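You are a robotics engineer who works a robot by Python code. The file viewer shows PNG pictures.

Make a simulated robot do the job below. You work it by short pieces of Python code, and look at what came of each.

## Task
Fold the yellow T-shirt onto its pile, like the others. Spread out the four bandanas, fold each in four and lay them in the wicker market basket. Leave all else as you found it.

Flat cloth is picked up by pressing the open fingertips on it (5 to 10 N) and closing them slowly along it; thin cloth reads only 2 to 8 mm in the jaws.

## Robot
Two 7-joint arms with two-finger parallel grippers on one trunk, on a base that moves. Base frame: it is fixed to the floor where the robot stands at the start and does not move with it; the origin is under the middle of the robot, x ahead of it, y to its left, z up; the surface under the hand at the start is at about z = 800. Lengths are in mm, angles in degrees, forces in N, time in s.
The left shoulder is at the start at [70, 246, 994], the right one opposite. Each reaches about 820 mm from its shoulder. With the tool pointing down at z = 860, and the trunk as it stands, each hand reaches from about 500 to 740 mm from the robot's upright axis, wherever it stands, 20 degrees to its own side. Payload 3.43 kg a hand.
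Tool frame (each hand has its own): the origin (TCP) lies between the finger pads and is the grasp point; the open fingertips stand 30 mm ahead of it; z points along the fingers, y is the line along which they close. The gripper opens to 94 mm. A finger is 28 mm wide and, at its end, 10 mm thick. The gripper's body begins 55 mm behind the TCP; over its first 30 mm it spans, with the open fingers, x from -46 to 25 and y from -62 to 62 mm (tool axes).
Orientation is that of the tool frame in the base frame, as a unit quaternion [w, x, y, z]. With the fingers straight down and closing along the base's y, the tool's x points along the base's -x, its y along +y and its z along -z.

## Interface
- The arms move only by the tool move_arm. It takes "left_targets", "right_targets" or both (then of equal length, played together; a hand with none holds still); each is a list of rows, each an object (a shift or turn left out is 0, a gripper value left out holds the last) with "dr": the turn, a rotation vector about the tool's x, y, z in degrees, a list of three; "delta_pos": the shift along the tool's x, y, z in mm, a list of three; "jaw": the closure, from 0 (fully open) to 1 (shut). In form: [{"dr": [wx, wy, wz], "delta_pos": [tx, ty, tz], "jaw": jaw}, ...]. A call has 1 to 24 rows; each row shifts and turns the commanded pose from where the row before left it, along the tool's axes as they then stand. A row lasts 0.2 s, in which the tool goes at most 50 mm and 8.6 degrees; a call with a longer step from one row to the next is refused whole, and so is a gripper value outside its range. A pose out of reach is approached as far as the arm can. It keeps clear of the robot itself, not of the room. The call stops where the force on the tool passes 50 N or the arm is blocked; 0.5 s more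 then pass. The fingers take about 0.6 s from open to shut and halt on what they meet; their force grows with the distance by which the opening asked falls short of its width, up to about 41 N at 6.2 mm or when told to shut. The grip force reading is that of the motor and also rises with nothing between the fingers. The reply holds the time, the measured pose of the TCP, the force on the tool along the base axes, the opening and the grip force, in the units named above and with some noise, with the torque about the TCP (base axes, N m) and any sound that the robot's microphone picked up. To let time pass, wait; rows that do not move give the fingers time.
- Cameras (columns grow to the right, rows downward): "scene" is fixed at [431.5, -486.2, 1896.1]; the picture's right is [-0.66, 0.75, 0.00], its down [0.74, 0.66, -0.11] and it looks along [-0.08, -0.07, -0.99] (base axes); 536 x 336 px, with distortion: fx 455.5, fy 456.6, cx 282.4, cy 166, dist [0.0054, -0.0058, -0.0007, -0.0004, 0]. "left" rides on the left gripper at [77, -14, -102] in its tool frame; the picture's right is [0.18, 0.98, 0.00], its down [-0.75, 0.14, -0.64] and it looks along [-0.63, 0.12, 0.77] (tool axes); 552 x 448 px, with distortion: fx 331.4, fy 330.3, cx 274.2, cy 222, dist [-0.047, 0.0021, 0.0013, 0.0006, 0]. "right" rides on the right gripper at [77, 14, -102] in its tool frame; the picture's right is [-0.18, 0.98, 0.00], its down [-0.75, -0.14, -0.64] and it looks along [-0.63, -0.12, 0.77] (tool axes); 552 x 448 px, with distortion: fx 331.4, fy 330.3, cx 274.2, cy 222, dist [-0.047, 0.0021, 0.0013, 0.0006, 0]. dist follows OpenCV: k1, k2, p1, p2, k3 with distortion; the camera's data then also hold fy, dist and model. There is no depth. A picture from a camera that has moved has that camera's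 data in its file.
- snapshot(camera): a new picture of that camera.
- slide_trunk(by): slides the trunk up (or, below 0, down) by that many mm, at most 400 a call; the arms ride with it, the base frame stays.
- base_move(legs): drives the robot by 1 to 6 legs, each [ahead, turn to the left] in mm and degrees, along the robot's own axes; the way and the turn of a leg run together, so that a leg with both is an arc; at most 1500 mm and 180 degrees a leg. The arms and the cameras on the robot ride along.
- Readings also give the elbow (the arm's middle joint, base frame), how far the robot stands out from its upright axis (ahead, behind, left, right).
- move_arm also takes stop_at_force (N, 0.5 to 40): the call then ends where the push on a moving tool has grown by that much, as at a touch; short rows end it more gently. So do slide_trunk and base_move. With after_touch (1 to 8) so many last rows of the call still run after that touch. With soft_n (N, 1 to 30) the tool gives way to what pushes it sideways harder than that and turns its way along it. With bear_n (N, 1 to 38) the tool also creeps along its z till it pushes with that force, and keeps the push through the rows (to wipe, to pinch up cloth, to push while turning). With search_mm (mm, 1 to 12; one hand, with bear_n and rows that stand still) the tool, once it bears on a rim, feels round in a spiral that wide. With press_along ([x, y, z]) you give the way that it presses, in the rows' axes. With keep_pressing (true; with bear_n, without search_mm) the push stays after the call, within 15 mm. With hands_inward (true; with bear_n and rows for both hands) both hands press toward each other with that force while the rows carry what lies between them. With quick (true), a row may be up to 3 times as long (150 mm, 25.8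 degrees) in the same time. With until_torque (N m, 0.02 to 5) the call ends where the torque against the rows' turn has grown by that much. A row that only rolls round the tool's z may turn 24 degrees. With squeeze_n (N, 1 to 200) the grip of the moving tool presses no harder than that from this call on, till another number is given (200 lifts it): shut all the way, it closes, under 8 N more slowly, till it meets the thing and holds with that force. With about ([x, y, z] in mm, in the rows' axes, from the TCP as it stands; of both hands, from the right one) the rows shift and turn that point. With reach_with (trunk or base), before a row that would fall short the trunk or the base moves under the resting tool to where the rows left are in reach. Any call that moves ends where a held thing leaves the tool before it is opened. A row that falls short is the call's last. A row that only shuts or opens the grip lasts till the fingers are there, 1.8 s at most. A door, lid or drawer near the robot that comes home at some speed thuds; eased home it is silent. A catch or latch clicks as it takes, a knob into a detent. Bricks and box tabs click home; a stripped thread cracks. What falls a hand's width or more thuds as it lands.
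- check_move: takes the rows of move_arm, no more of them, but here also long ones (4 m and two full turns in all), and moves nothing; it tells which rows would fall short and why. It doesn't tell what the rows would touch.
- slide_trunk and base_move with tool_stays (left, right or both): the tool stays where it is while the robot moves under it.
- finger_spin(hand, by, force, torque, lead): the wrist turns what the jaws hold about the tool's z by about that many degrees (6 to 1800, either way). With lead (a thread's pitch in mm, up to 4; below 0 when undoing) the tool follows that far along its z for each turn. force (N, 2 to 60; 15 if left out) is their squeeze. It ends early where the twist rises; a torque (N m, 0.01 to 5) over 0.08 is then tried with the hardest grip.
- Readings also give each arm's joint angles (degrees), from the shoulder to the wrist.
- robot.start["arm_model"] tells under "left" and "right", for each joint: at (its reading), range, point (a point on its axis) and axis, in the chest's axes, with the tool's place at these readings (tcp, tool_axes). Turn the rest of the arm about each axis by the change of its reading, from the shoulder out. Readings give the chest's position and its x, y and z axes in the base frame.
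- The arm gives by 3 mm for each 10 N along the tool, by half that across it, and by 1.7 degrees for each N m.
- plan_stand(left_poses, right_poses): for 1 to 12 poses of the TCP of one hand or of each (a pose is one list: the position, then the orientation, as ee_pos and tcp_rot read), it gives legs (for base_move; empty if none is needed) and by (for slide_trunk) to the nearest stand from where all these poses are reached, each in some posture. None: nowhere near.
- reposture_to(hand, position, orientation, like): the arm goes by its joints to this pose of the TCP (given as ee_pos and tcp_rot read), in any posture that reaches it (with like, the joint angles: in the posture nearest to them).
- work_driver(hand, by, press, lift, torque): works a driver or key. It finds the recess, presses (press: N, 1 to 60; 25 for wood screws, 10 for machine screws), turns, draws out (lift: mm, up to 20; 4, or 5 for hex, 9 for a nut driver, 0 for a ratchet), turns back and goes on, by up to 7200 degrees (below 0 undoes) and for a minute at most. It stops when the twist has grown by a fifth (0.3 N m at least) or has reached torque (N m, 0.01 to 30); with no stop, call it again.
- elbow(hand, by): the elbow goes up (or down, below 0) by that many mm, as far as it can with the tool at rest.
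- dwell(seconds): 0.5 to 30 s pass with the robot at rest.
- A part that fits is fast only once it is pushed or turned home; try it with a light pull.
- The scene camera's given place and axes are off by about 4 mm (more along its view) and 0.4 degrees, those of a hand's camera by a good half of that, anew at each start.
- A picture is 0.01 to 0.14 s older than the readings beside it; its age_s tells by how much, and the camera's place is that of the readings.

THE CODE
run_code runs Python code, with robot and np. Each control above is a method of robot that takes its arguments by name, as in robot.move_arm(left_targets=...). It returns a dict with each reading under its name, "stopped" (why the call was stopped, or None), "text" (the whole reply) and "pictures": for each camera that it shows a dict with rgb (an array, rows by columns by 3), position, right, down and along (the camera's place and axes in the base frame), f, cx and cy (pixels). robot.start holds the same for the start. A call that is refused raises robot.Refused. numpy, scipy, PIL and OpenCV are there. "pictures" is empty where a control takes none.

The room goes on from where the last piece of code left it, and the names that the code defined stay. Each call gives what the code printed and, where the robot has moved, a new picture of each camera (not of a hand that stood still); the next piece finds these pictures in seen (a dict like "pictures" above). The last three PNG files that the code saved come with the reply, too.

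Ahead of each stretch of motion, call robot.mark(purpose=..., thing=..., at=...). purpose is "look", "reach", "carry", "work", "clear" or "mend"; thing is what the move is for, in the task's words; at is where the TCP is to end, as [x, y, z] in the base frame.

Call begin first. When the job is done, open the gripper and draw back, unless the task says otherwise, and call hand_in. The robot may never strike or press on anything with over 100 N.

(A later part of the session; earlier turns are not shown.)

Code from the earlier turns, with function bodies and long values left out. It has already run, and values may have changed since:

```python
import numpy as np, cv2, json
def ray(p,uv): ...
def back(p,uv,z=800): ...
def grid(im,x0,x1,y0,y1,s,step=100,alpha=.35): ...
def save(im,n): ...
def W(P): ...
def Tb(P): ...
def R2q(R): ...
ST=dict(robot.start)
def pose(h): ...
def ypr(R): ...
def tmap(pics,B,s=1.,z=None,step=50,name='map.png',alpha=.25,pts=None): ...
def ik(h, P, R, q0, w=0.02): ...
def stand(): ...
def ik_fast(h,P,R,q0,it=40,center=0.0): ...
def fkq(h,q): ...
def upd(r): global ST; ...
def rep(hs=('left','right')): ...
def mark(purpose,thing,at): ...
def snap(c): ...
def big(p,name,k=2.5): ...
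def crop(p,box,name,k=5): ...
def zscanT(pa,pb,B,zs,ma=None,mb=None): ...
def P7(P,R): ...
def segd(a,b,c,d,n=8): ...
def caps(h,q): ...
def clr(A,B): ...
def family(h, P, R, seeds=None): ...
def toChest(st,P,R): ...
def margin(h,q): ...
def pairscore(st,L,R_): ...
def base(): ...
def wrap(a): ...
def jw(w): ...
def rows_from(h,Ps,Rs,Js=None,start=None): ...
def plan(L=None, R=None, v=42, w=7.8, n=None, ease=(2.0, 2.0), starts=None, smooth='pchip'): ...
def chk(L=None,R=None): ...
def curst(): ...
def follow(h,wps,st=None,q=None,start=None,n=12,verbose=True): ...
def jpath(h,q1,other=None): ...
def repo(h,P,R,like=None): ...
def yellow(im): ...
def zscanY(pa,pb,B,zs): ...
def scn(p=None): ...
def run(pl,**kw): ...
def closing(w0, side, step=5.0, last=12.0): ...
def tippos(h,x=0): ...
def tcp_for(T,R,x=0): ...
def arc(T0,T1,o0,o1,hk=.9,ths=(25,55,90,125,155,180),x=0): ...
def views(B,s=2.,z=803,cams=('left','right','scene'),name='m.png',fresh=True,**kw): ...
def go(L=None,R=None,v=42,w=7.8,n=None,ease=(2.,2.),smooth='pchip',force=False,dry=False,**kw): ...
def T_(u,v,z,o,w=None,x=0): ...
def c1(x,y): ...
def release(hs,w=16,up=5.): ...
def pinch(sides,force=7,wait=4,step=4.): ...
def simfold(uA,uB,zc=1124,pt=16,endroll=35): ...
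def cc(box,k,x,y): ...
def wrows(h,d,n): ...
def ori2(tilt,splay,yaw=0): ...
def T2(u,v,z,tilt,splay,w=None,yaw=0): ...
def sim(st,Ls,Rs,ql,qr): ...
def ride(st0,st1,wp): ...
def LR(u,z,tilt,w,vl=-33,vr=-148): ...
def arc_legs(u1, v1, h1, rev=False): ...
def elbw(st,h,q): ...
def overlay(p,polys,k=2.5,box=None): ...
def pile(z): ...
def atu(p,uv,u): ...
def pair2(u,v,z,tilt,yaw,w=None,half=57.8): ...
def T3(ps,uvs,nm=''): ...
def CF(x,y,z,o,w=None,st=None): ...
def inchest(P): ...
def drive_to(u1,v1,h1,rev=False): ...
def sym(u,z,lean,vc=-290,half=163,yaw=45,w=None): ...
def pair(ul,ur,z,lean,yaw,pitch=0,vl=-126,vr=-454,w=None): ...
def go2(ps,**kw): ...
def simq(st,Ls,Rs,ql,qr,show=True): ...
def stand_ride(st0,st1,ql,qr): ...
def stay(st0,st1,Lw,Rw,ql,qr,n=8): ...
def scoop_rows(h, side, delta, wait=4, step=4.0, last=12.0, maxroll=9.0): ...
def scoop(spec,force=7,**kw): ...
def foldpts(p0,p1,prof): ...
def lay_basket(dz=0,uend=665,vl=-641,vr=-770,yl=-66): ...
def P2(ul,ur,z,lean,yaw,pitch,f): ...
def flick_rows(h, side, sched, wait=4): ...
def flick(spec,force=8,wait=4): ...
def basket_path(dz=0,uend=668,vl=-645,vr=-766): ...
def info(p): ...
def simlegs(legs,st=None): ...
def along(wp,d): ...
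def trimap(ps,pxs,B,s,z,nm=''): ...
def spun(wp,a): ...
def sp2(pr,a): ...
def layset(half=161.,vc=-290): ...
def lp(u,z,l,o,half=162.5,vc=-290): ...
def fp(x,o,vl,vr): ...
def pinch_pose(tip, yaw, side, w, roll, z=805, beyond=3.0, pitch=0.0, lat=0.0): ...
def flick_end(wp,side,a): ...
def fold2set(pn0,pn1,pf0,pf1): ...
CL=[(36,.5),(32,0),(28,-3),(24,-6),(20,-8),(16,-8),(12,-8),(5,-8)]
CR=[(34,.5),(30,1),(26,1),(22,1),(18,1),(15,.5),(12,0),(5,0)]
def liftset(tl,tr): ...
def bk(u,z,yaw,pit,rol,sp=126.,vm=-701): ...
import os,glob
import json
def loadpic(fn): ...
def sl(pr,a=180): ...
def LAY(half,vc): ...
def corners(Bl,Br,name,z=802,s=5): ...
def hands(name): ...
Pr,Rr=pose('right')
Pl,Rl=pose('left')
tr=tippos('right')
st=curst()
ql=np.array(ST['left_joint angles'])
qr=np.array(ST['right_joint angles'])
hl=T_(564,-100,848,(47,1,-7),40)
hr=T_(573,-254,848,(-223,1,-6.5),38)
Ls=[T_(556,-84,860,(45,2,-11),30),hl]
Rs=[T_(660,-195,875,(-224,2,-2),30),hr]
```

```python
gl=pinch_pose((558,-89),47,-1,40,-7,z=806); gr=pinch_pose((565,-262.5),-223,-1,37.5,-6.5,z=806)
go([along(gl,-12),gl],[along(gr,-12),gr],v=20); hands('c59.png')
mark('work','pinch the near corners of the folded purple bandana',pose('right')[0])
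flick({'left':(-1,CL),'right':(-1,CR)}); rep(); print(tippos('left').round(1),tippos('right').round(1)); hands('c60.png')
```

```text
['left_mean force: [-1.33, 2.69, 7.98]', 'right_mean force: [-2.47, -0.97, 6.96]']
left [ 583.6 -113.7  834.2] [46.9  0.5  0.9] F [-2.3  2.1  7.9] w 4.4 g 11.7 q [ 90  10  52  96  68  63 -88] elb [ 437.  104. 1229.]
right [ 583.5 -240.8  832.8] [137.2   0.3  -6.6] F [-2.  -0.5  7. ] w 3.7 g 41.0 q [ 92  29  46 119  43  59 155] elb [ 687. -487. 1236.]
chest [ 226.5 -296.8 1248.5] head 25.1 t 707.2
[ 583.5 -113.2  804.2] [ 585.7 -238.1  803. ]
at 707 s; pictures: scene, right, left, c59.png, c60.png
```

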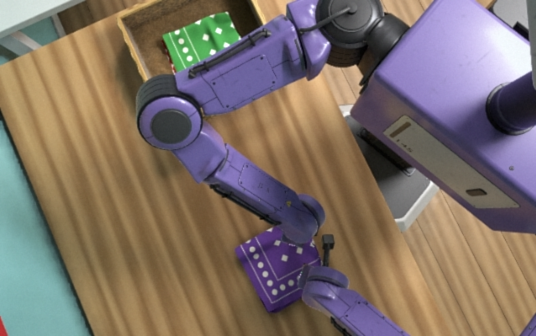

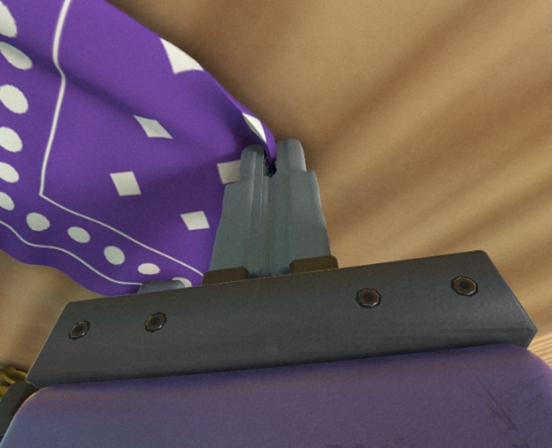

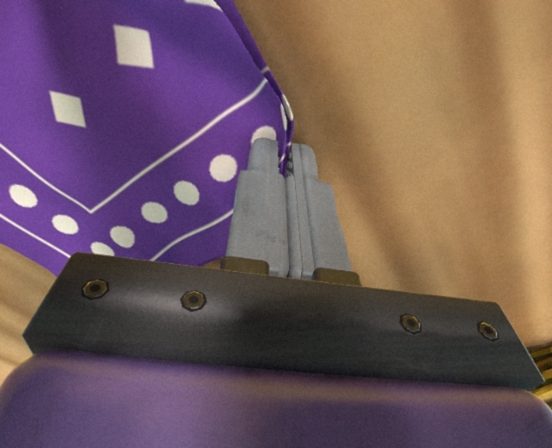

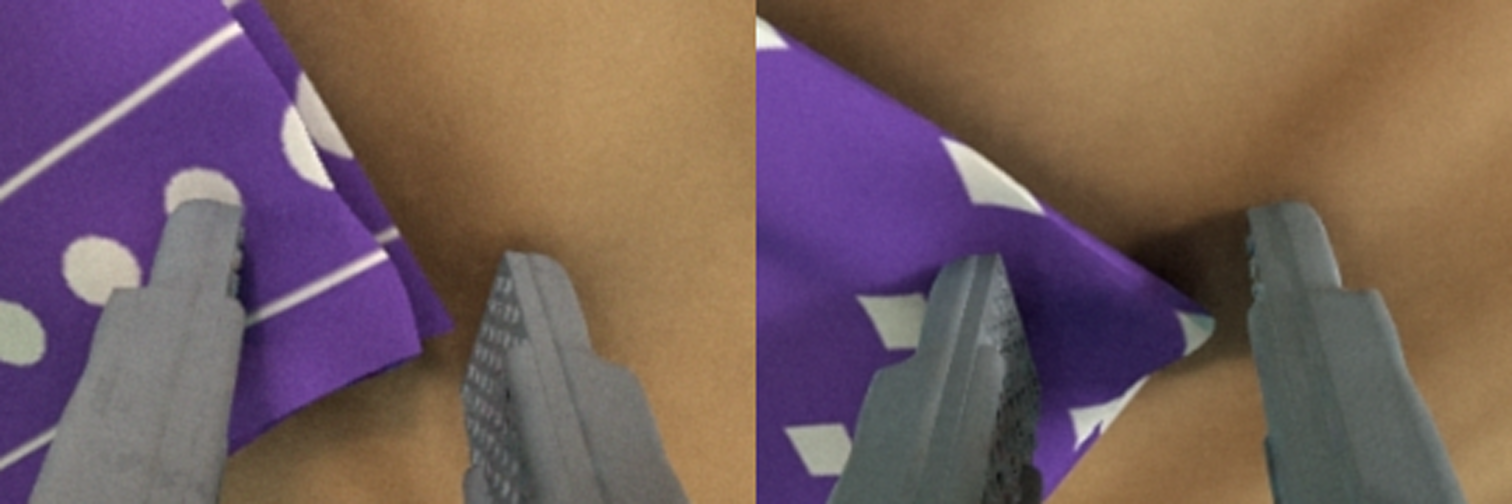

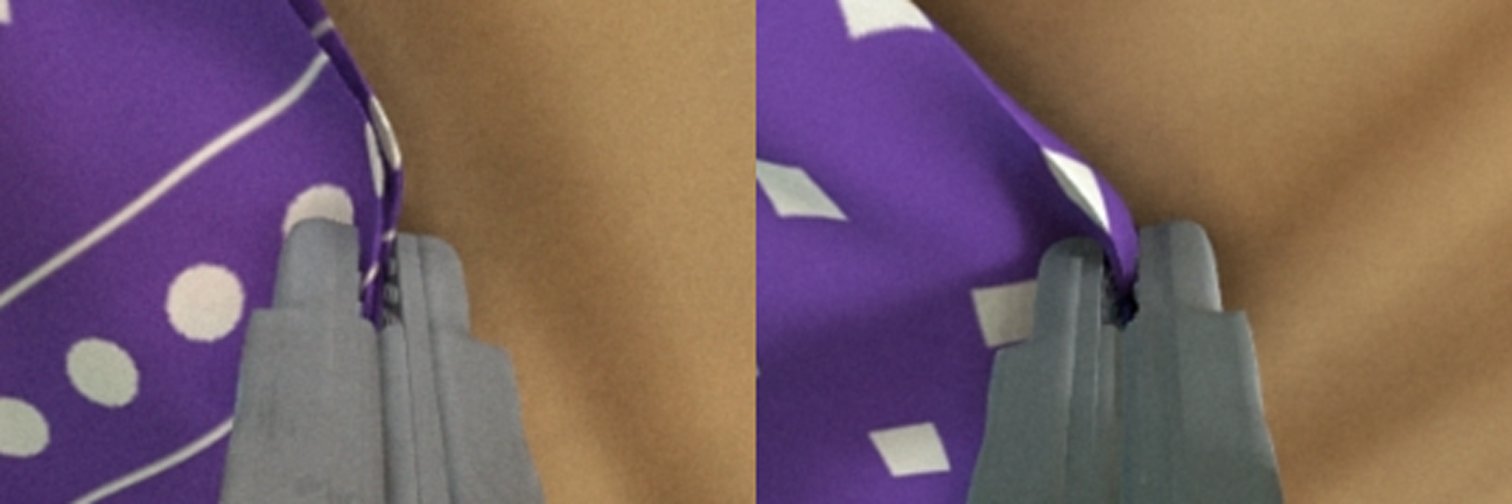

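```python
st=curst(); ql=np.array(ST['left_joint angles']); qr=np.array(ST['right_joint angles'])
tl,tr=tippos('left'),tippos('right'); sp=np.linalg.norm(tl[:2]-tr[:2]); vm=(tl[1]+tr[1])/2; print(sp)
Lu=[T_(tl[0]+8,tl[1],828,(50,-3,-4)),T_(640,vm+sp/2,950,(72,-14,-3)),T_(640,vm+sp/2-4,1078,(84,-17,-3))]
Ru=[T_(tr[0]+8,tr[1],828,(-227,3,-7)),T_(642,vm-sp/2,950,(-242,14,-4)),T_(668,vm-sp/2-1,1078,(-240,17,-4))]
a,b,w,c=simq(st,Lu,Ru,ql,qr)
legs=[[-55,-44],[72,-13]]; u,v,h=simlegs(legs); st2=(u+2,v,h,st[3])
over=[bk(690,1070,74,16,-8,sp=sp),bk(720,1000,72,16,-8,sp=sp)]
a2,b2,w2,c2=simq(st2,[x for x,y in over],[y for x,y in over],a,b)
print([ride(st,st2,(x[0]+x[1][:,2]*30,x[1]))[0].round() for x in (Lu[-1],Ru[-1])])
if max(w,w2)<2 and min(c,c2)>5:
    mark('carry','the folded purple bandana to the basket',over[-1][1][0])
    go(Lu,Ru,v=30); rep()
    if min(ST['left_grip_width'],ST['right_grip_width'])>2.5:
        upd(robot.base_move(legs=legs)); print(np.round(base(),1)); go2(over,v=30); rep()
        p=snap('scene'); crop(p,(90,0,300,150),'c61.png',k=4)
```

```text
124.96415444952237
[ 591. -111.  858.] [ 91  16  56  99  71  60 -88] 0 | [ 592. -242.  858.] [ 95  34  47 122  46  58 155] 0 clr 17
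[ 641. -106.  979.] [ 97  21  68  94  88  72 -87] 0 | [ 644. -246.  979.] [108  52  55 126  72  62 142] 0 clr 42
[ 639. -108. 1107.] [108  26  76  99  94  82 -78] 0 | [ 671. -248. 1107.] [121  58  64 124  89  77 123] 0 clr 56
174 -297 -19.1
238 -328 -32.1
[ 688. -629. 1099.] [109  19  72  90  82  73 -25] 0 | [ 688. -773. 1099.] [106  24  65  60 101  95  42] 0 clr 57
[ 719. -629. 1029.] [102  19  69  85  80  67 -29] 0 | [ 719. -773. 1029.] [ 96  15  65  45 102  93  36] 0 clr 57
[array([ 615., -578., 1078.]), array([ 528., -668., 1078.])]
left [ 641.1 -106.  1103. ] [ 84.1 -17.3  -2.6] F [ 0.2 -0.7 -0.9] w 4.1 g 10.5 q [108  27  75  99  94  82 -78] elb [ 379.  161. 1326.]
right [ 672.  -247.  1104.2] [119.6  16.8  -3.8] F [-0.8  0.6 -1.2] w 3.3 g 41.0 q [120  58  64 124  88  77 124] elb [ 639. -631. 1327.]
chest [ 228.6 -296.4 1248.5] head 25.1 t 710.1
[ 238.5 -330.8  -32.6]
left [ 719.  -630.2 1028.2] [ 71.9 -16.   -8. ] F [-0.4  0.2  0.3] w 4.1 g 10.1 q [102  20  68  86  80  66 -29] elb [ 704. -248. 1295.]
right [ 718.7 -773.  1027.8] [107.7  15.9  -8.1] F [-0.1  0.8 -0.9] w 3.3 g 40.4 q [ 96  13  66  43 101  94  35] elb [ 383. -766. 1264.]
chest [ 238.4 -331.1 1248.5] head -32.7 t 717.4
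at 718 s; pictures: scene, right, left, c61.png
```

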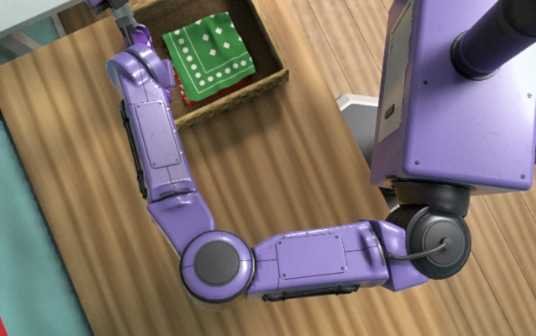

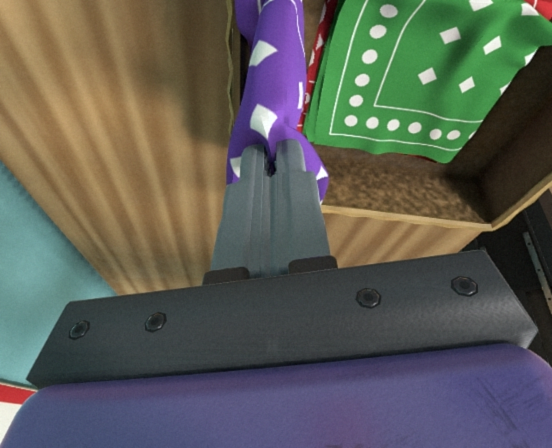

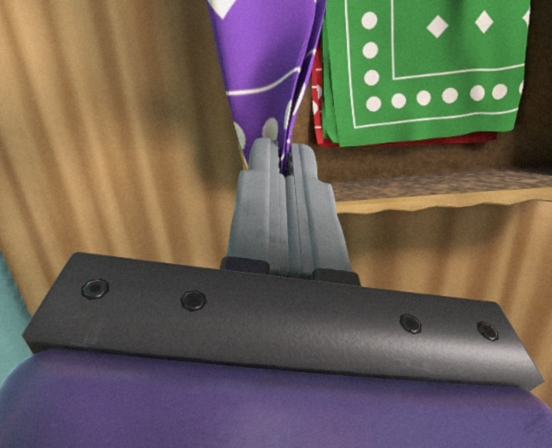

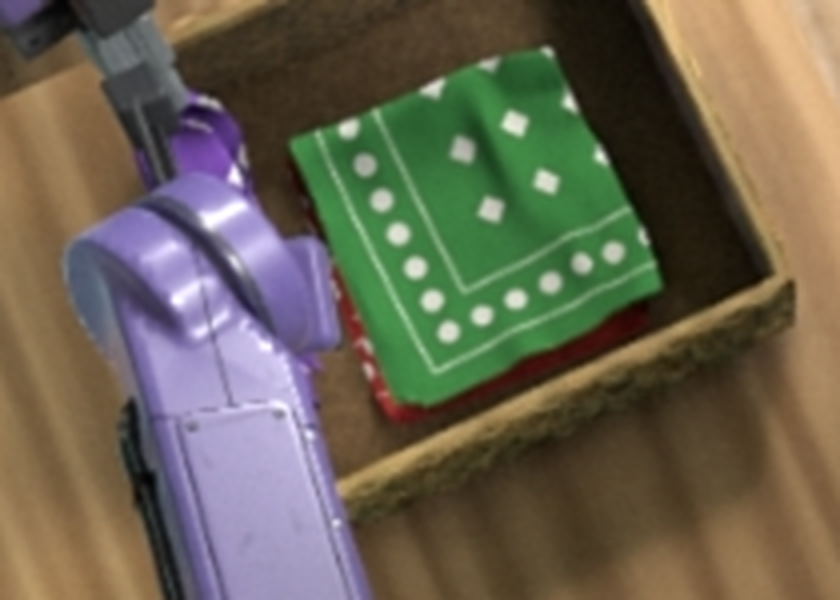

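```python
dn=[bk(720,967,70,16,-7,sp=sp),bk(685,961,66,14,-6,sp=sp),bk(612,912,56,9,-5,sp=sp),bk(550,853,48,4,-6,sp=sp),bk(539,840,46,3,-7,sp=sp)]
mark('carry','the folded purple bandana into the basket',dn[-1][1][0])
go2(dn,v=20); rep(); print(tippos('left').round(1),tippos('right').round(1))
views((450,760,-860,-560),1.7,z=826,name='c62.png')
```

```text
left [ 537.3 -634.8  869.6] [46.3 -3.1 -7.2] F [ 0.5  0.2 -0.1] w 4.4 g 10.7 q [ 90  -3  58  86  68  63 -25] elb [ 649. -352. 1234.]
right [ 536.8 -767.4  870.6] [134.2   3.3  -6.9] F [ 0.1  0.1 -1.2] w 3.3 g 41.2 q [93 44 54 96 80 61 44] elb [ 255. -852. 1245.]
chest [ 238.1 -331.2 1248.5] head -32.7 t 721.3
[ 538.9 -638.6  839.9] [ 538.2 -763.7  840.9]
at 721 s; pictures: scene, right, left, c62.png
```

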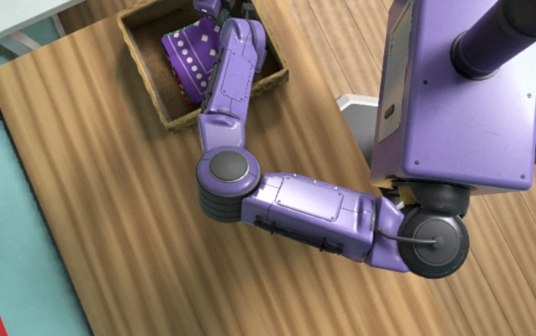

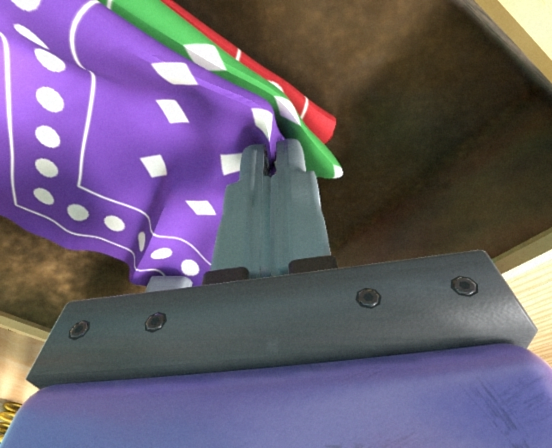

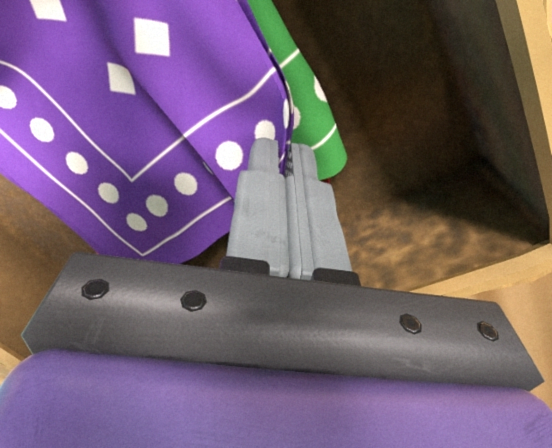

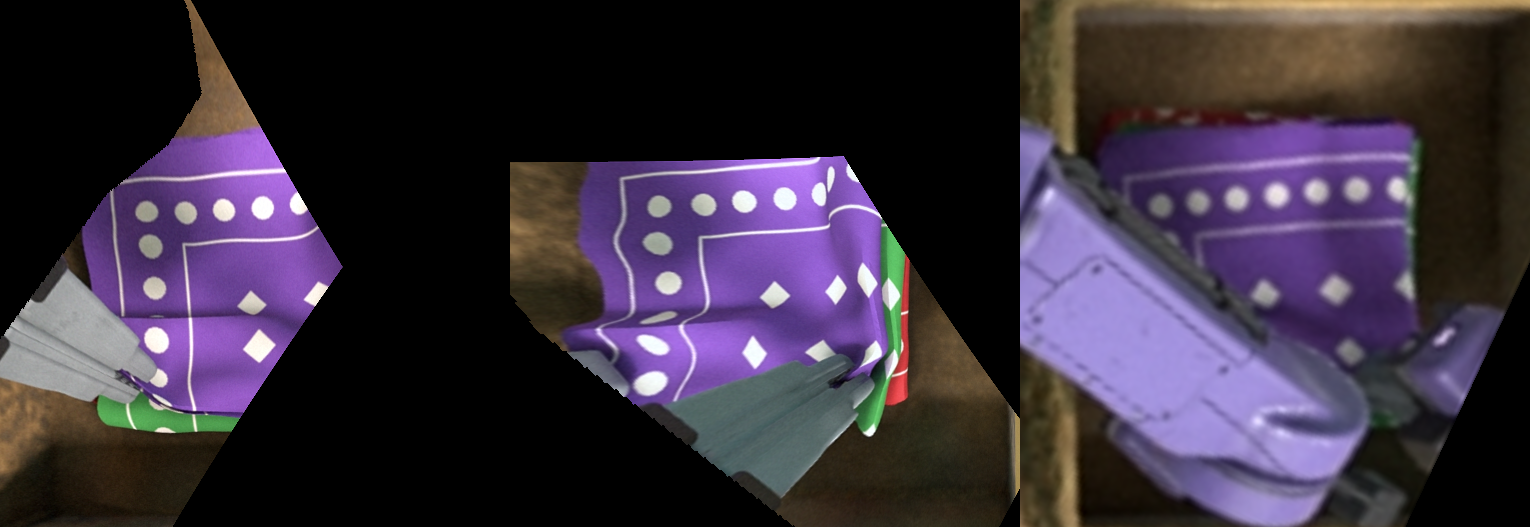

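```python
go2([bk(527,834,45,2,-7,sp=sp)],v=8,ease=(0,0)); rep()
mark('clear','the purple bandana in the basket',(497,-790,995))
release(['left','right'],w=24,up=4)
go2([bk(510,850,45,2,-8,sp=160),bk(502,905,45,2,-8,sp=170),bk(498,965,45,2,-8,sp=175)],v=30); rep()
views((450,760,-860,-560),1.7,z=828,name='c63.png')
```

```text
left [ 525.6 -635.5  864. ] [44.8 -2.1 -6.8] F [ 0.6 -0.2  0.4] w 4.4 g 11.0 q [ 90  -5  58  85  68  64 -25] elb [ 642. -360. 1231.]
right [ 525.2 -766.9  864.1] [135.2   2.   -7.3] F [ 0.4  0.2 -1.2] w 3.3 g 41.1 q [93 46 53 99 78 58 46] elb [ 245. -855. 1244.]
chest [ 238.3 -331.  1248.5] head -32.7 t 722.2
left [ 495.9 -608.7  994.3] [44.7 -2.  -8.1] F [ 0.3 -0.4 -0.6] w 24.4 g 0.1 q [106   1  67 104  72  74 -22] elb [ 656. -331. 1318.]
right [ 495.7 -791.4  995.2] [135.    1.7  -7.8] F [-0.1 -0.2 -2.2] w 23.7 g 0.1 q [113  60  52 112  80  75  36] elb [ 169. -863. 1297.]
chest [ 238.1 -331.1 1248.5] head -32.7 t 724.9
at 725 s; pictures: scene, right, left, c63.png
```

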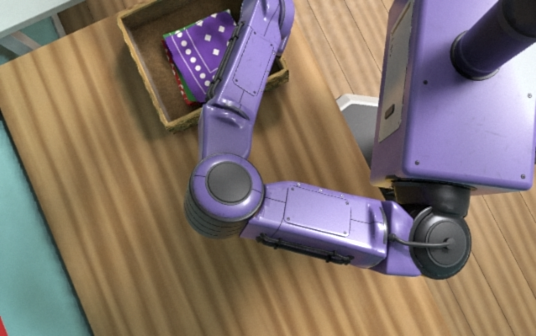

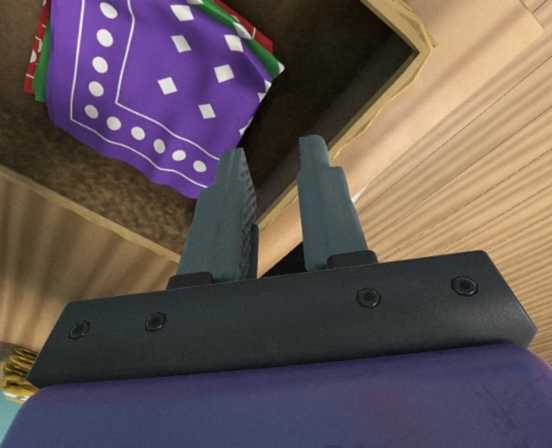

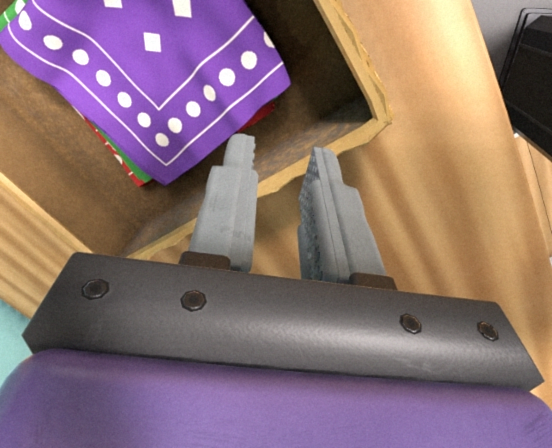

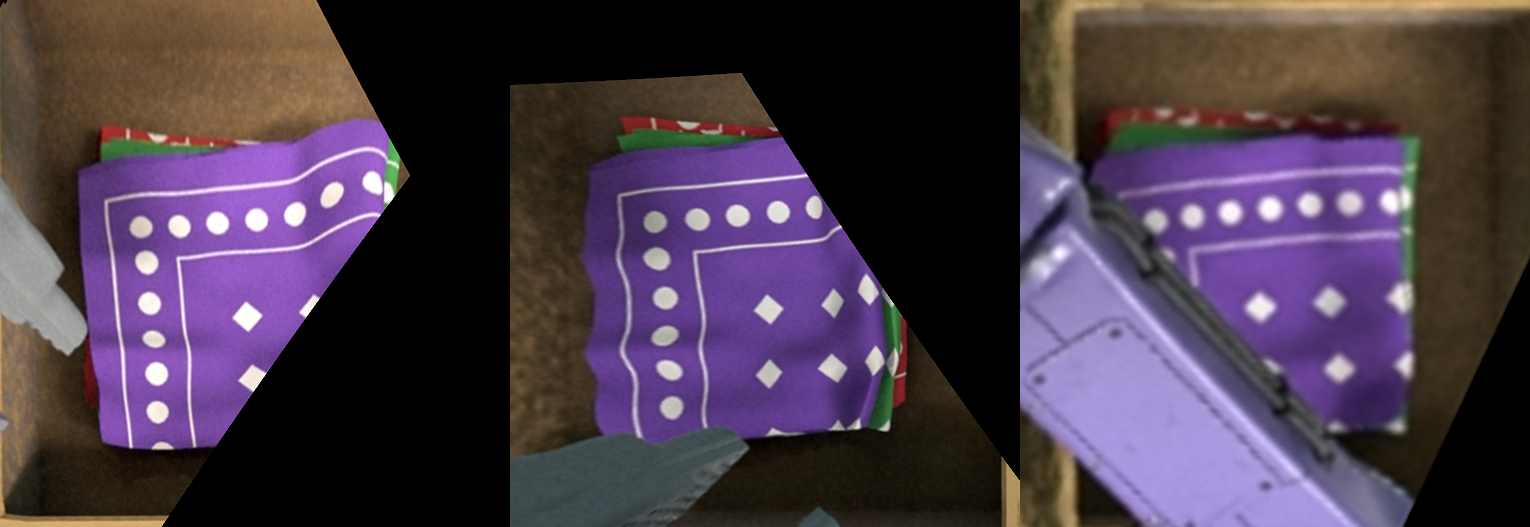

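```python
simlegs([[-200,-66],[1480,10]])
mark('reach','the blue bandana',(750,-2290,950))
upd(robot.base_move(legs=[[-200,-65]])); b=base(); print(np.round(b,1))
pS=snap('scene'); tmap([('scene',scn(pS))],(430,780,-880,-540),2.6,z=828,name='c64_basket.png')
du,dv=60-b[0],-1640-b[1]; ang=np.degrees(np.arctan2(dv,du)); L=min(1500,np.hypot(du,dv)); t=2*(ang-b[2]); print(L,t)
if abs(t)<16:
    upd(robot.base_move(legs=[[float(L),float(t)]])); print(np.round(base(),1)); rep()
```

```text
160 -159 -98.6
68 -1634 -88.6
[ 153.2 -165.5  -97.1]
1477.4819637673284 6.966758875448363
STOPPED: stopped in leg 1: the robot was blocked (the scanner: something stands in the base's way); the commanded pose is now the measured one
[ 101.6 -785.5  -94.4]
left [  -24.8 -1141.6   994.6] [-16.9  -2.   -8. ] F [ 0.1  0.1 -0.5] w 24.4 g 0.2 q [106   1  68 104  72  74 -22] elb [  295. -1151.  1318.]
right [ -185.1 -1228.    994.2] [73.4  1.8 -7.5] F [ 0.6  0.1 -1.2] w 23.7 g 0.0 q [113  59  52 112  80  76  36] elb [-402. -976. 1298.]
chest [  97.7 -783.3 1248.5] head -94.4 t 736.5
at 737 s; pictures: scene, right, left, c64_basket.png
```

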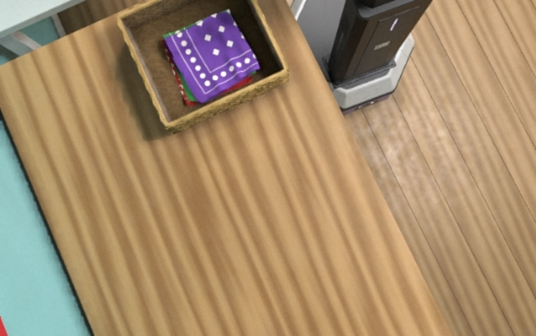

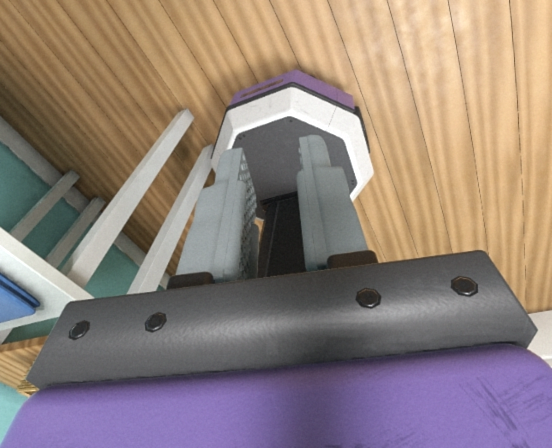

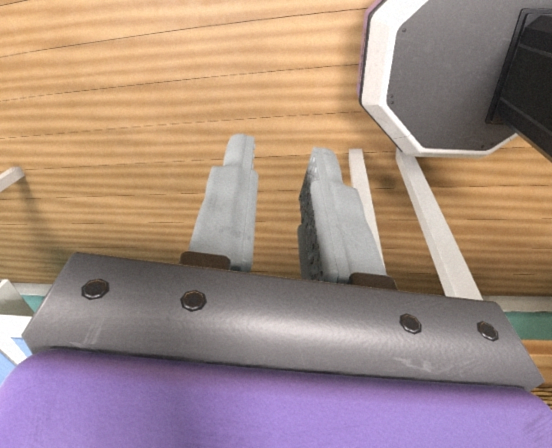

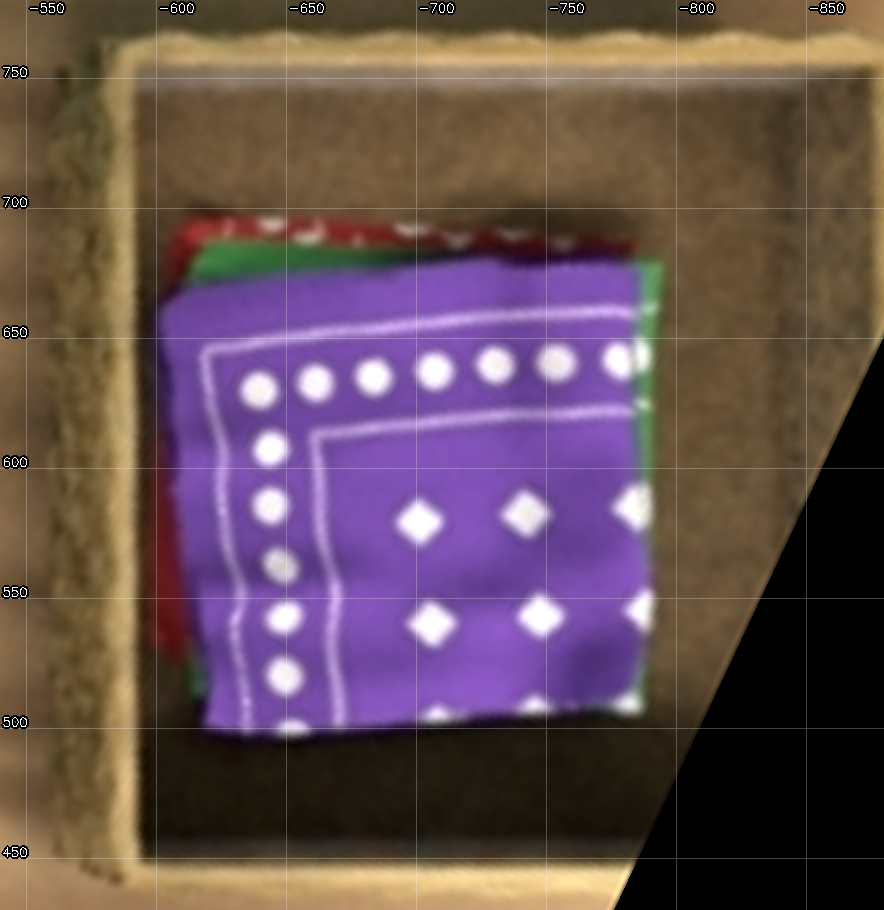

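```python
print({k:v for k,v in ST.items() if 'stand' in k or 'sound' in k or 'robot' in k})
pl=snap('left'); pr=snap('right')
for uv in [(405,155),(356,152),(15,172)]: print('left',uv,Tb(back(pl,[uv],z=0)[0]).round())
for uv in [(187,115),(207,150)]: print('right',uv,Tb(back(pr,[uv],z=0)[0]).round())
crop(pl,(330,60,552,260),'c65.png',k=4)
print(ST['text'])
```

```text
{'robot x, y, heading': [-214.7, -762.4, -117.5], 'stands out': [560.0, 270.0, 310.0, 560.0]}
left (405, 155) [ 421. -864.    0.]
left (356, 152) [  404. -1030.     0.]
left (15, 172) [  424. -2472.     0.]
right (187, 115) [  414. -1036.     0.]
right (207, 150) [ 430. -884.    0.]
clock: 736.5
left_ee_pos: [-470.7, -1040.3, 994.6]
left_tcp_rot: [-0.04, 0.34, 0.938, -0.06]
left_contact_force: [0.1, 0.1, -0.5]
left_moment: [-0.01, 0.01, -0.02]
left_grip_width: 24.4
left_grasp_force: 0.2
left_joint angles: [106.1, 1.2, 67.5, 104.2, 71.8, 73.9, -21.7]
left_elbow: [-180.0, -1175.0, 1318.0]
right_ee_pos: [-652.0, -1056.9, 994.2]
right_tcp_rot: [0.042, -0.423, 0.904, -0.053]
right_contact_force: [0.6, -0.1, -1.2]
right_moment: [0.01, 0.07, -0.01]
right_grip_width: 23.7
right_grasp_force: 0.0
right_joint angles: [113.2, 59.4, 52.0, 111.5, 79.5, 75.5, 36.1]
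right_elbow: [-753.0, -740.0, 1298.0]
trunk travel left (down, up): [-829.0, 11.0]
robot x, y, heading: [-214.7, -762.4, -117.5]
stands out: [560.0, 270.0, 310.0, 560.0]
chest position: [-217.4, -758.8, 1248.5]
chest axes: [[-0.4623, -0.8867, -0.0001], [0.8867, -0.4623, 0.0002], [-0.0002, 0.0, 1.0]]
stops so far: 1
stopped in leg 1: the robot was blocked (the scanner: something stands in the base's way); the commanded pose is now the measured one
at 737 s; pictures: c65.png
```

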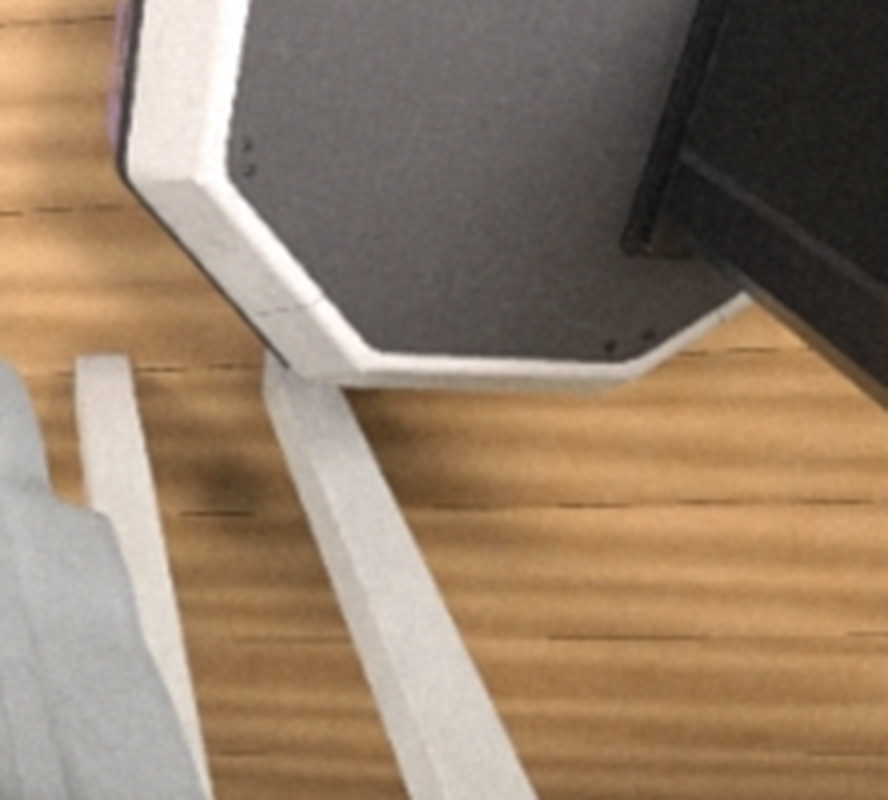

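```python
legs=[[-50,-11],[400,13],[560,2.5]]; simlegs(legs)
mark('reach','the blue bandana',(750,-2290,950))
upd(robot.base_move(legs=legs)); print(np.round(base(),1)); rep()
```

```text
110 -736 -105.4
48 -1131 -92.4
37 -1691 -89.9
STOPPED: stopped in leg 2: the robot was blocked (the scanner: something stands in the base's way); the commanded pose is now the measured one
[ 100.  -749.6 -104.6]
left [  -82.8 -1079.5   994.4] [-27.2  -2.   -8.2] F [ 0.3  0.2 -0.3] w 24.4 g 0.1 q [106   1  67 104  72  74 -22] elb [  230. -1147.  1318.]
right [ -255.6 -1135.7   994.4] [63.1  1.8 -7.5] F [ 0.3  0.5 -1.9] w 23.7 g 0.2 q [113  59  52 112  80  76  36] elb [-424. -849. 1298.]
chest [ 102.1 -748.9 1248.5] head -104.8 t 740.3
at 740 s; pictures: scene, right, left
```

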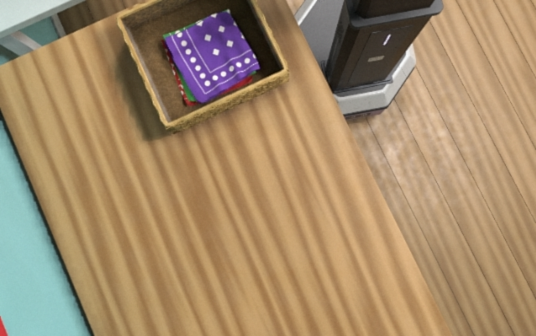

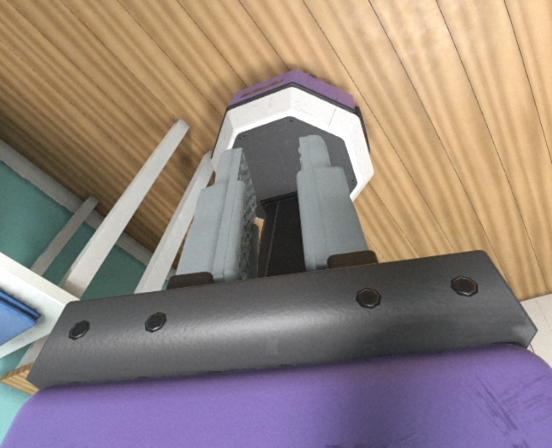

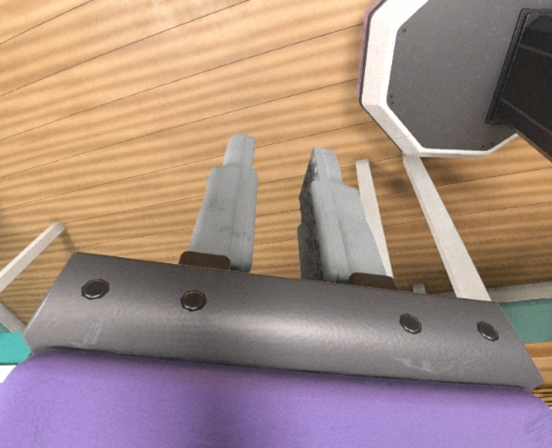

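```python
legs=[[0,-24],[120,20],[200,19.5],[640,2]]; simlegs(legs)
upd(robot.base_move(legs=legs)); print(np.round(base(),1)); rep()
```

```text
100 -750 -128.6
43 -854 -108.6
12 -1051 -89.1
33 -1691 -87.1
STOPPED: stopped in leg 1: the robot was blocked (the scanner: something stands in the base's way); the commanded pose is now the measured one
[ 102.4 -746.4 -106.9]
left [  -94.  -1072.8   994.5] [-29.1  -2.   -8.1] F [ 0.3  0.2 -0.4] w 24.4 g 0.1 q [106   1  67 104  72  74 -22] elb [  217. -1150.  1318.]
right [ -268.6 -1123.    994.4] [61.1  1.8 -7.5] F [ 0.4  0.7 -1.5] w 23.7 g 0.0 q [113  59  52 112  80  76  36] elb [-427. -831. 1298.]
chest [ 102.1 -748.7 1248.5] head -106.7 t 742.9
at 743 s; pictures: scene, right, left
```

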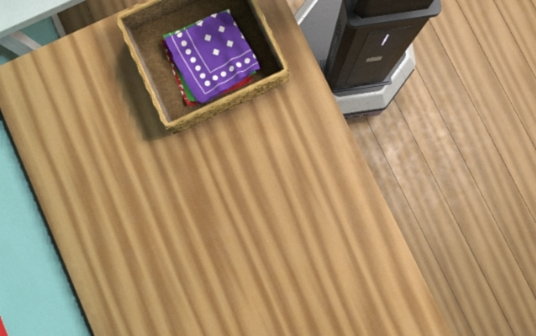

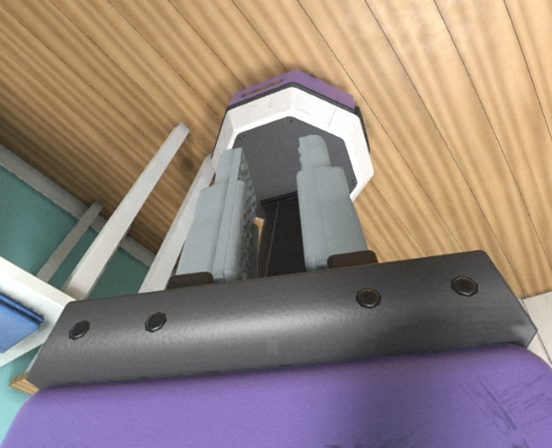

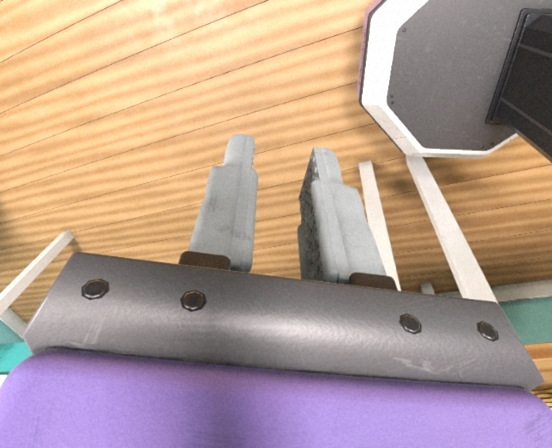

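```python
pl=snap('left'); pr=snap('right')
crop(pl,(340,120,552,320),'c66_l.png',k=4); crop(pr,(40,100,260,320),'c66_r.png',k=4)
def vline(p,uv):
    d=Tb(ray(p,[uv])[0]); o=Tb(p['position']); return o[:2],d[:2]/np.linalg.norm(d[:2])
def isect(a,b):
    t=np.linalg.solve(np.c_[a[1],-b[1]],b[0]-a[0]); return a[0]+a[1]*t[0]
print('leg A',isect(vline(pl,(480,290)),vline(pr,(157,270))).round(),isect(vline(pl,(420,165)),vline(pr,(200,175))).round())
print('leg B',isect(vline(pl,(385,275)),vline(pr,(90,275))).round(),Tb(back(pl,[(366,162)],z=0)[0]).round())
print(Tb(pl['position']).round(),Tb(pr['position']).round())
for uv in [(525,298),(550,360)]: print(Tb(back(pr,[uv],z=0)[0]).round(),Tb(back(pr,[uv],z=800)[0]).round())
```

```text
leg A [ 652. -791.] [ 847. -729.]
leg B [  358. -1037.] [  395. -1028.     0.]
[ -158. -1038.  1099.] [ -332. -1180.  1092.]
[-319.  655.    0.] [-328. -690.  800.]
[-289. 1440.    0.] [-320. -480.  800.]
at 743 s; pictures: c66_l.png, c66_r.png
```

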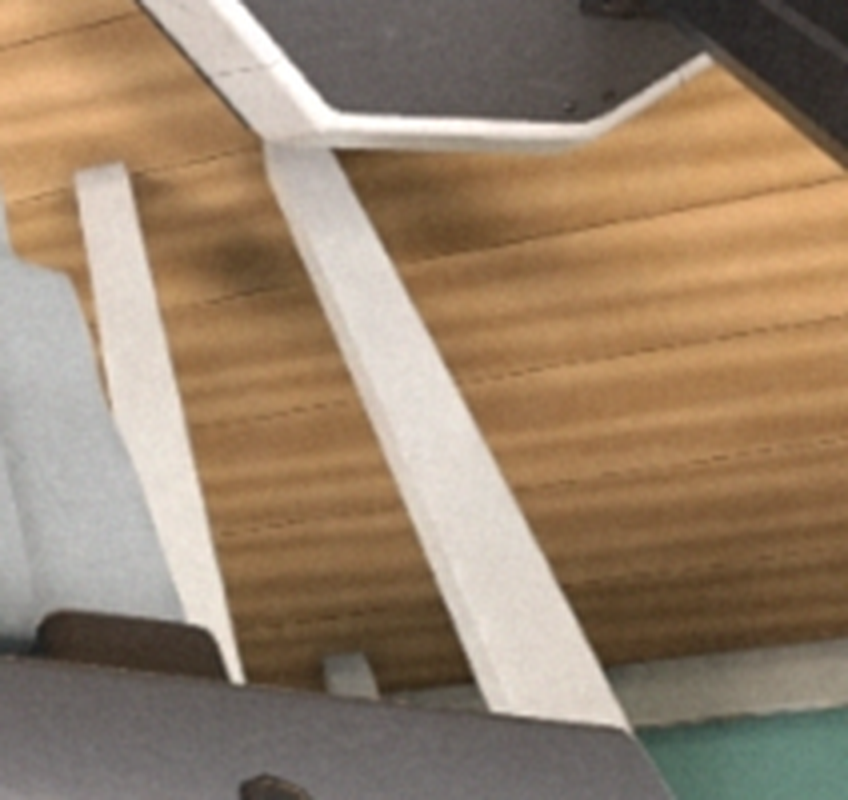

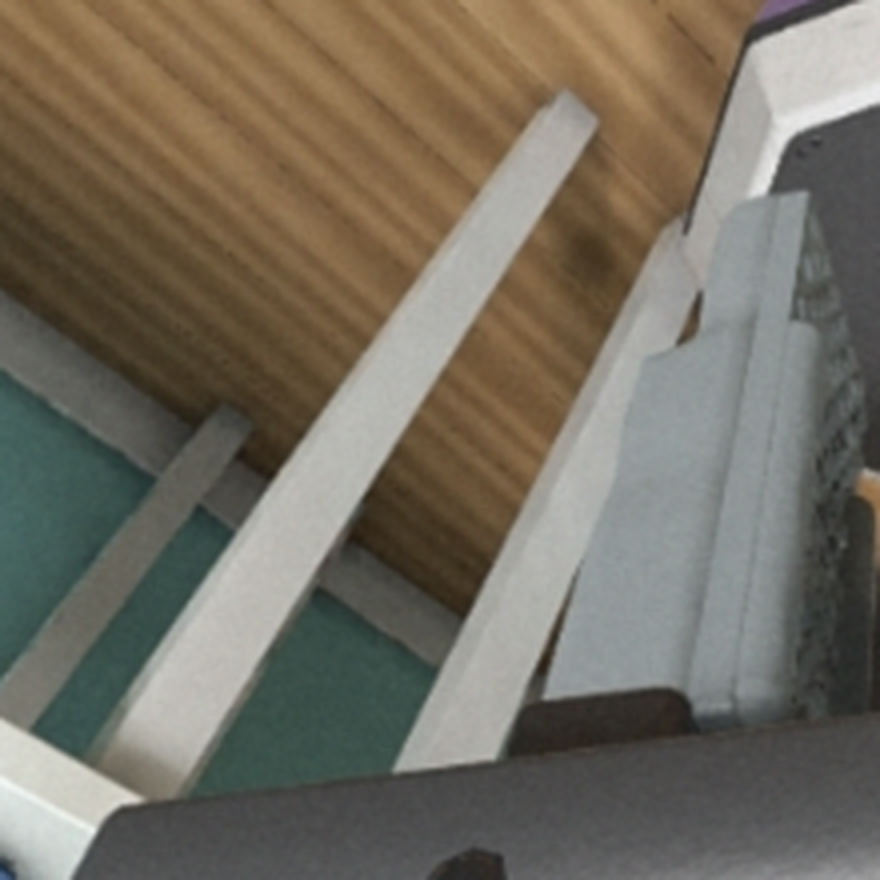

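```python
legs=[[-130,0],[0,-21],[110,0],[260,37],[640,2]]; simlegs(legs)
mark('mend','drive round the table leg to the blue bandana',(750,-2290,950))
upd(robot.base_move(legs=legs)); print(np.round(base(),1)); rep()
```

```text
140 -622 -106.9
140 -622 -127.9
73 -709 -127.9
-12 -950 -90.9
-11 -1590 -88.9
[   -4.8 -1596.8   -88.6]
left [  -89.3 -1969.4   993.8] [-11.2  -2.   -7.9] F [ 0.1  0.3 -0.2] w 24.4 g 0.0 q [106   1  68 104  72  74 -22] elb [  230. -1946.  1318.]
right [ -239.9 -2071.1   993.5] [79.1  1.9 -7.4] F [ 0.9 -0.5 -1.5] w 23.7 g 0.1 q [113  59  52 112  80  76  36] elb [ -482. -1840.  1298.]
chest [   -3.2 -1601.   1248.5] head -88.7 t 751.0
at 751 s; pictures: scene, right, left
```

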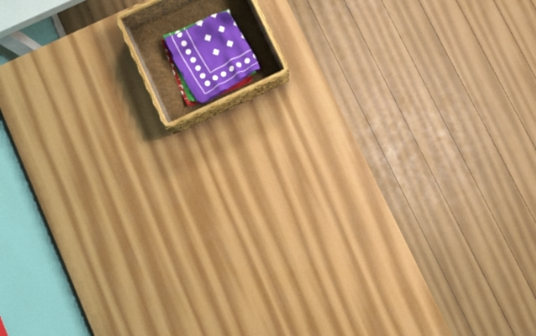

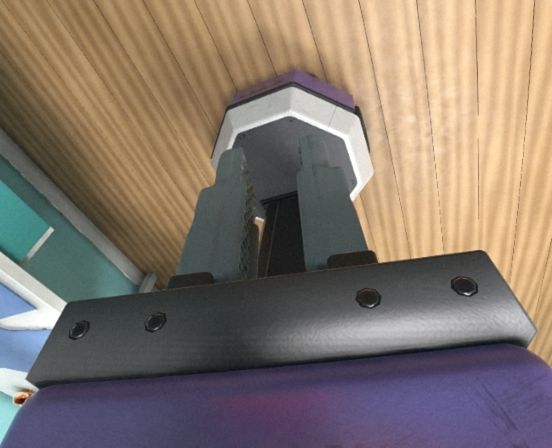

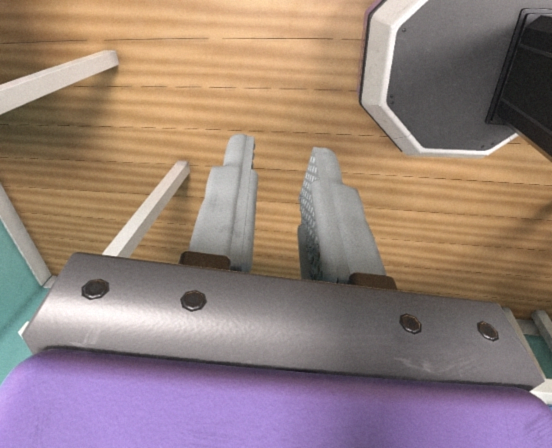

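```python
pl=snap('left')
for uv in [(117,60),(188,168),(50,277),(5,190)]: print(uv,Tb(back(pl,[uv],z=0)[0]).round())
simlegs([[235,0],[336,88.6]])
# earlier pictures that show the blue bandana
best=[]
for fn in sorted(glob.glob('pics/*_left.json')+glob.glob('pics/*_right.json')):
    d=json.load(open(fn)); X=W([750,-2290,815])-np.array(d['position']); z=X@np.array(d['along'])
    if z<50: continue
    x=d['cx']+d['f']*(X@np.array(d['right']))/z; y=d['cy']+d['f']*(X@np.array(d['down']))/z
    if 5<x<547 and 5<y<300: best.append((round(np.linalg.norm(X)),fn,round(x),round(y),Tb(d['position']).round()))
for b in sorted(best,key=lambda b:b[0])[:14]: print(b)
```

```text
(117, 60) [   38. -2622.     0.]
(188, 168) [  427. -2437.     0.]
(50, 277) [ 1153. -3366.     0.]
(5, 190) [  586. -3345.     0.]
1 -1832 -88.6
218 -2044 0.0
(1579, 'pics/641_right.json', 233, 206, array([ 387., -829., 1293.]))
(1579, 'pics/642_right.json', 233, 206, array([ 387., -829., 1293.]))
(2138, 'pics/898_left.json', 461, 281, array([ 669., -244., 1433.]))
(2138, 'pics/899_left.json', 461, 281, array([ 669., -244., 1433.]))
(2317, 'pics/094_right.json', 18, 148, array([333., -12., 898.]))
(2317, 'pics/096_right.json', 18, 148, array([333., -12., 898.]))
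(2322, 'pics/100_right.json', 18, 148, array([333.,  -7., 898.]))
(2322, 'pics/102_right.json', 17, 148, array([333.,  -7., 898.]))
(2323, 'pics/105_right.json', 18, 148, array([333.,  -7., 902.]))
at 751 s; pictures: none, as the robot has not moved
```

```python
mark('reach','the blue bandana',(700,-2290,1030))
upd(robot.base_move(legs=[[235,0],[336,87]])); print(np.round(base(),1),tippos('left').round(),tippos('right').round())
pL0=snap('left'); pR0=snap('right')
st=curst(); ql=np.array(ST['left_joint angles']); qr=np.array(ST['right_joint angles'])
Ls=[T_(600,-2080,1000,(30,4,-4),24),T_(630,-2050,1030,(-25,10,0),24)]; Rs=[T_(680,-2310,995,(-110,2,0),24),T_(680,-2320,1010,(-10,8,0),24)]
a,b,w,c=simq(st,Ls,Rs,ql,qr)
if w<2 and c>10:
    go(Ls,Rs,w=13,quick=True); rep()
    B=(560,1020,-2480,-2080)
    save(np.hstack([grid(tmap([(c,snap(c))],B,1.9,z=815,name=None),*B,1.9,50,.2) for c in ('left','right')]),'c67.png')
```

```text
[ 2.2100e+02 -2.0404e+03 -3.0000e-01] [  589. -2138.   965.] [  683. -2285.   964.]
[  597. -2079.  1030.] [114  11  66 111  80  74 -77] 0 | [  680. -2309.  1025.] [124  56  45 113  77  84 -46] 0 clr 114
[  625. -2048.  1060.] [ 120   18   63  115   82   71 -135] 0 | [  676. -2319.  1040.] [ 134   60   36  120   73   76 -140] 0 clr 150
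['stops so far: 3']
left [  624.9 -2047.6  1059.4] [-25.   10.2  -0.1] F [-0.6 -0.4 -0.7] w 24.4 g 0.0 q [ 120   18   64  115   81   71 -135] elb [  541. -1729.  1378.]
right [  675.6 -2320.   1039.9] [-9.7  8.1 -0.1] F [-0.9 -0.4 -1.1] w 23.7 g 0.0 q [ 135   59   35  120   74   76 -140] elb [  418. -2528.  1347.]
chest [  218.5 -2040.6  1248.5] head -0.2 t 760.9
at 761 s; pictures: scene, right, left, c67.png
```

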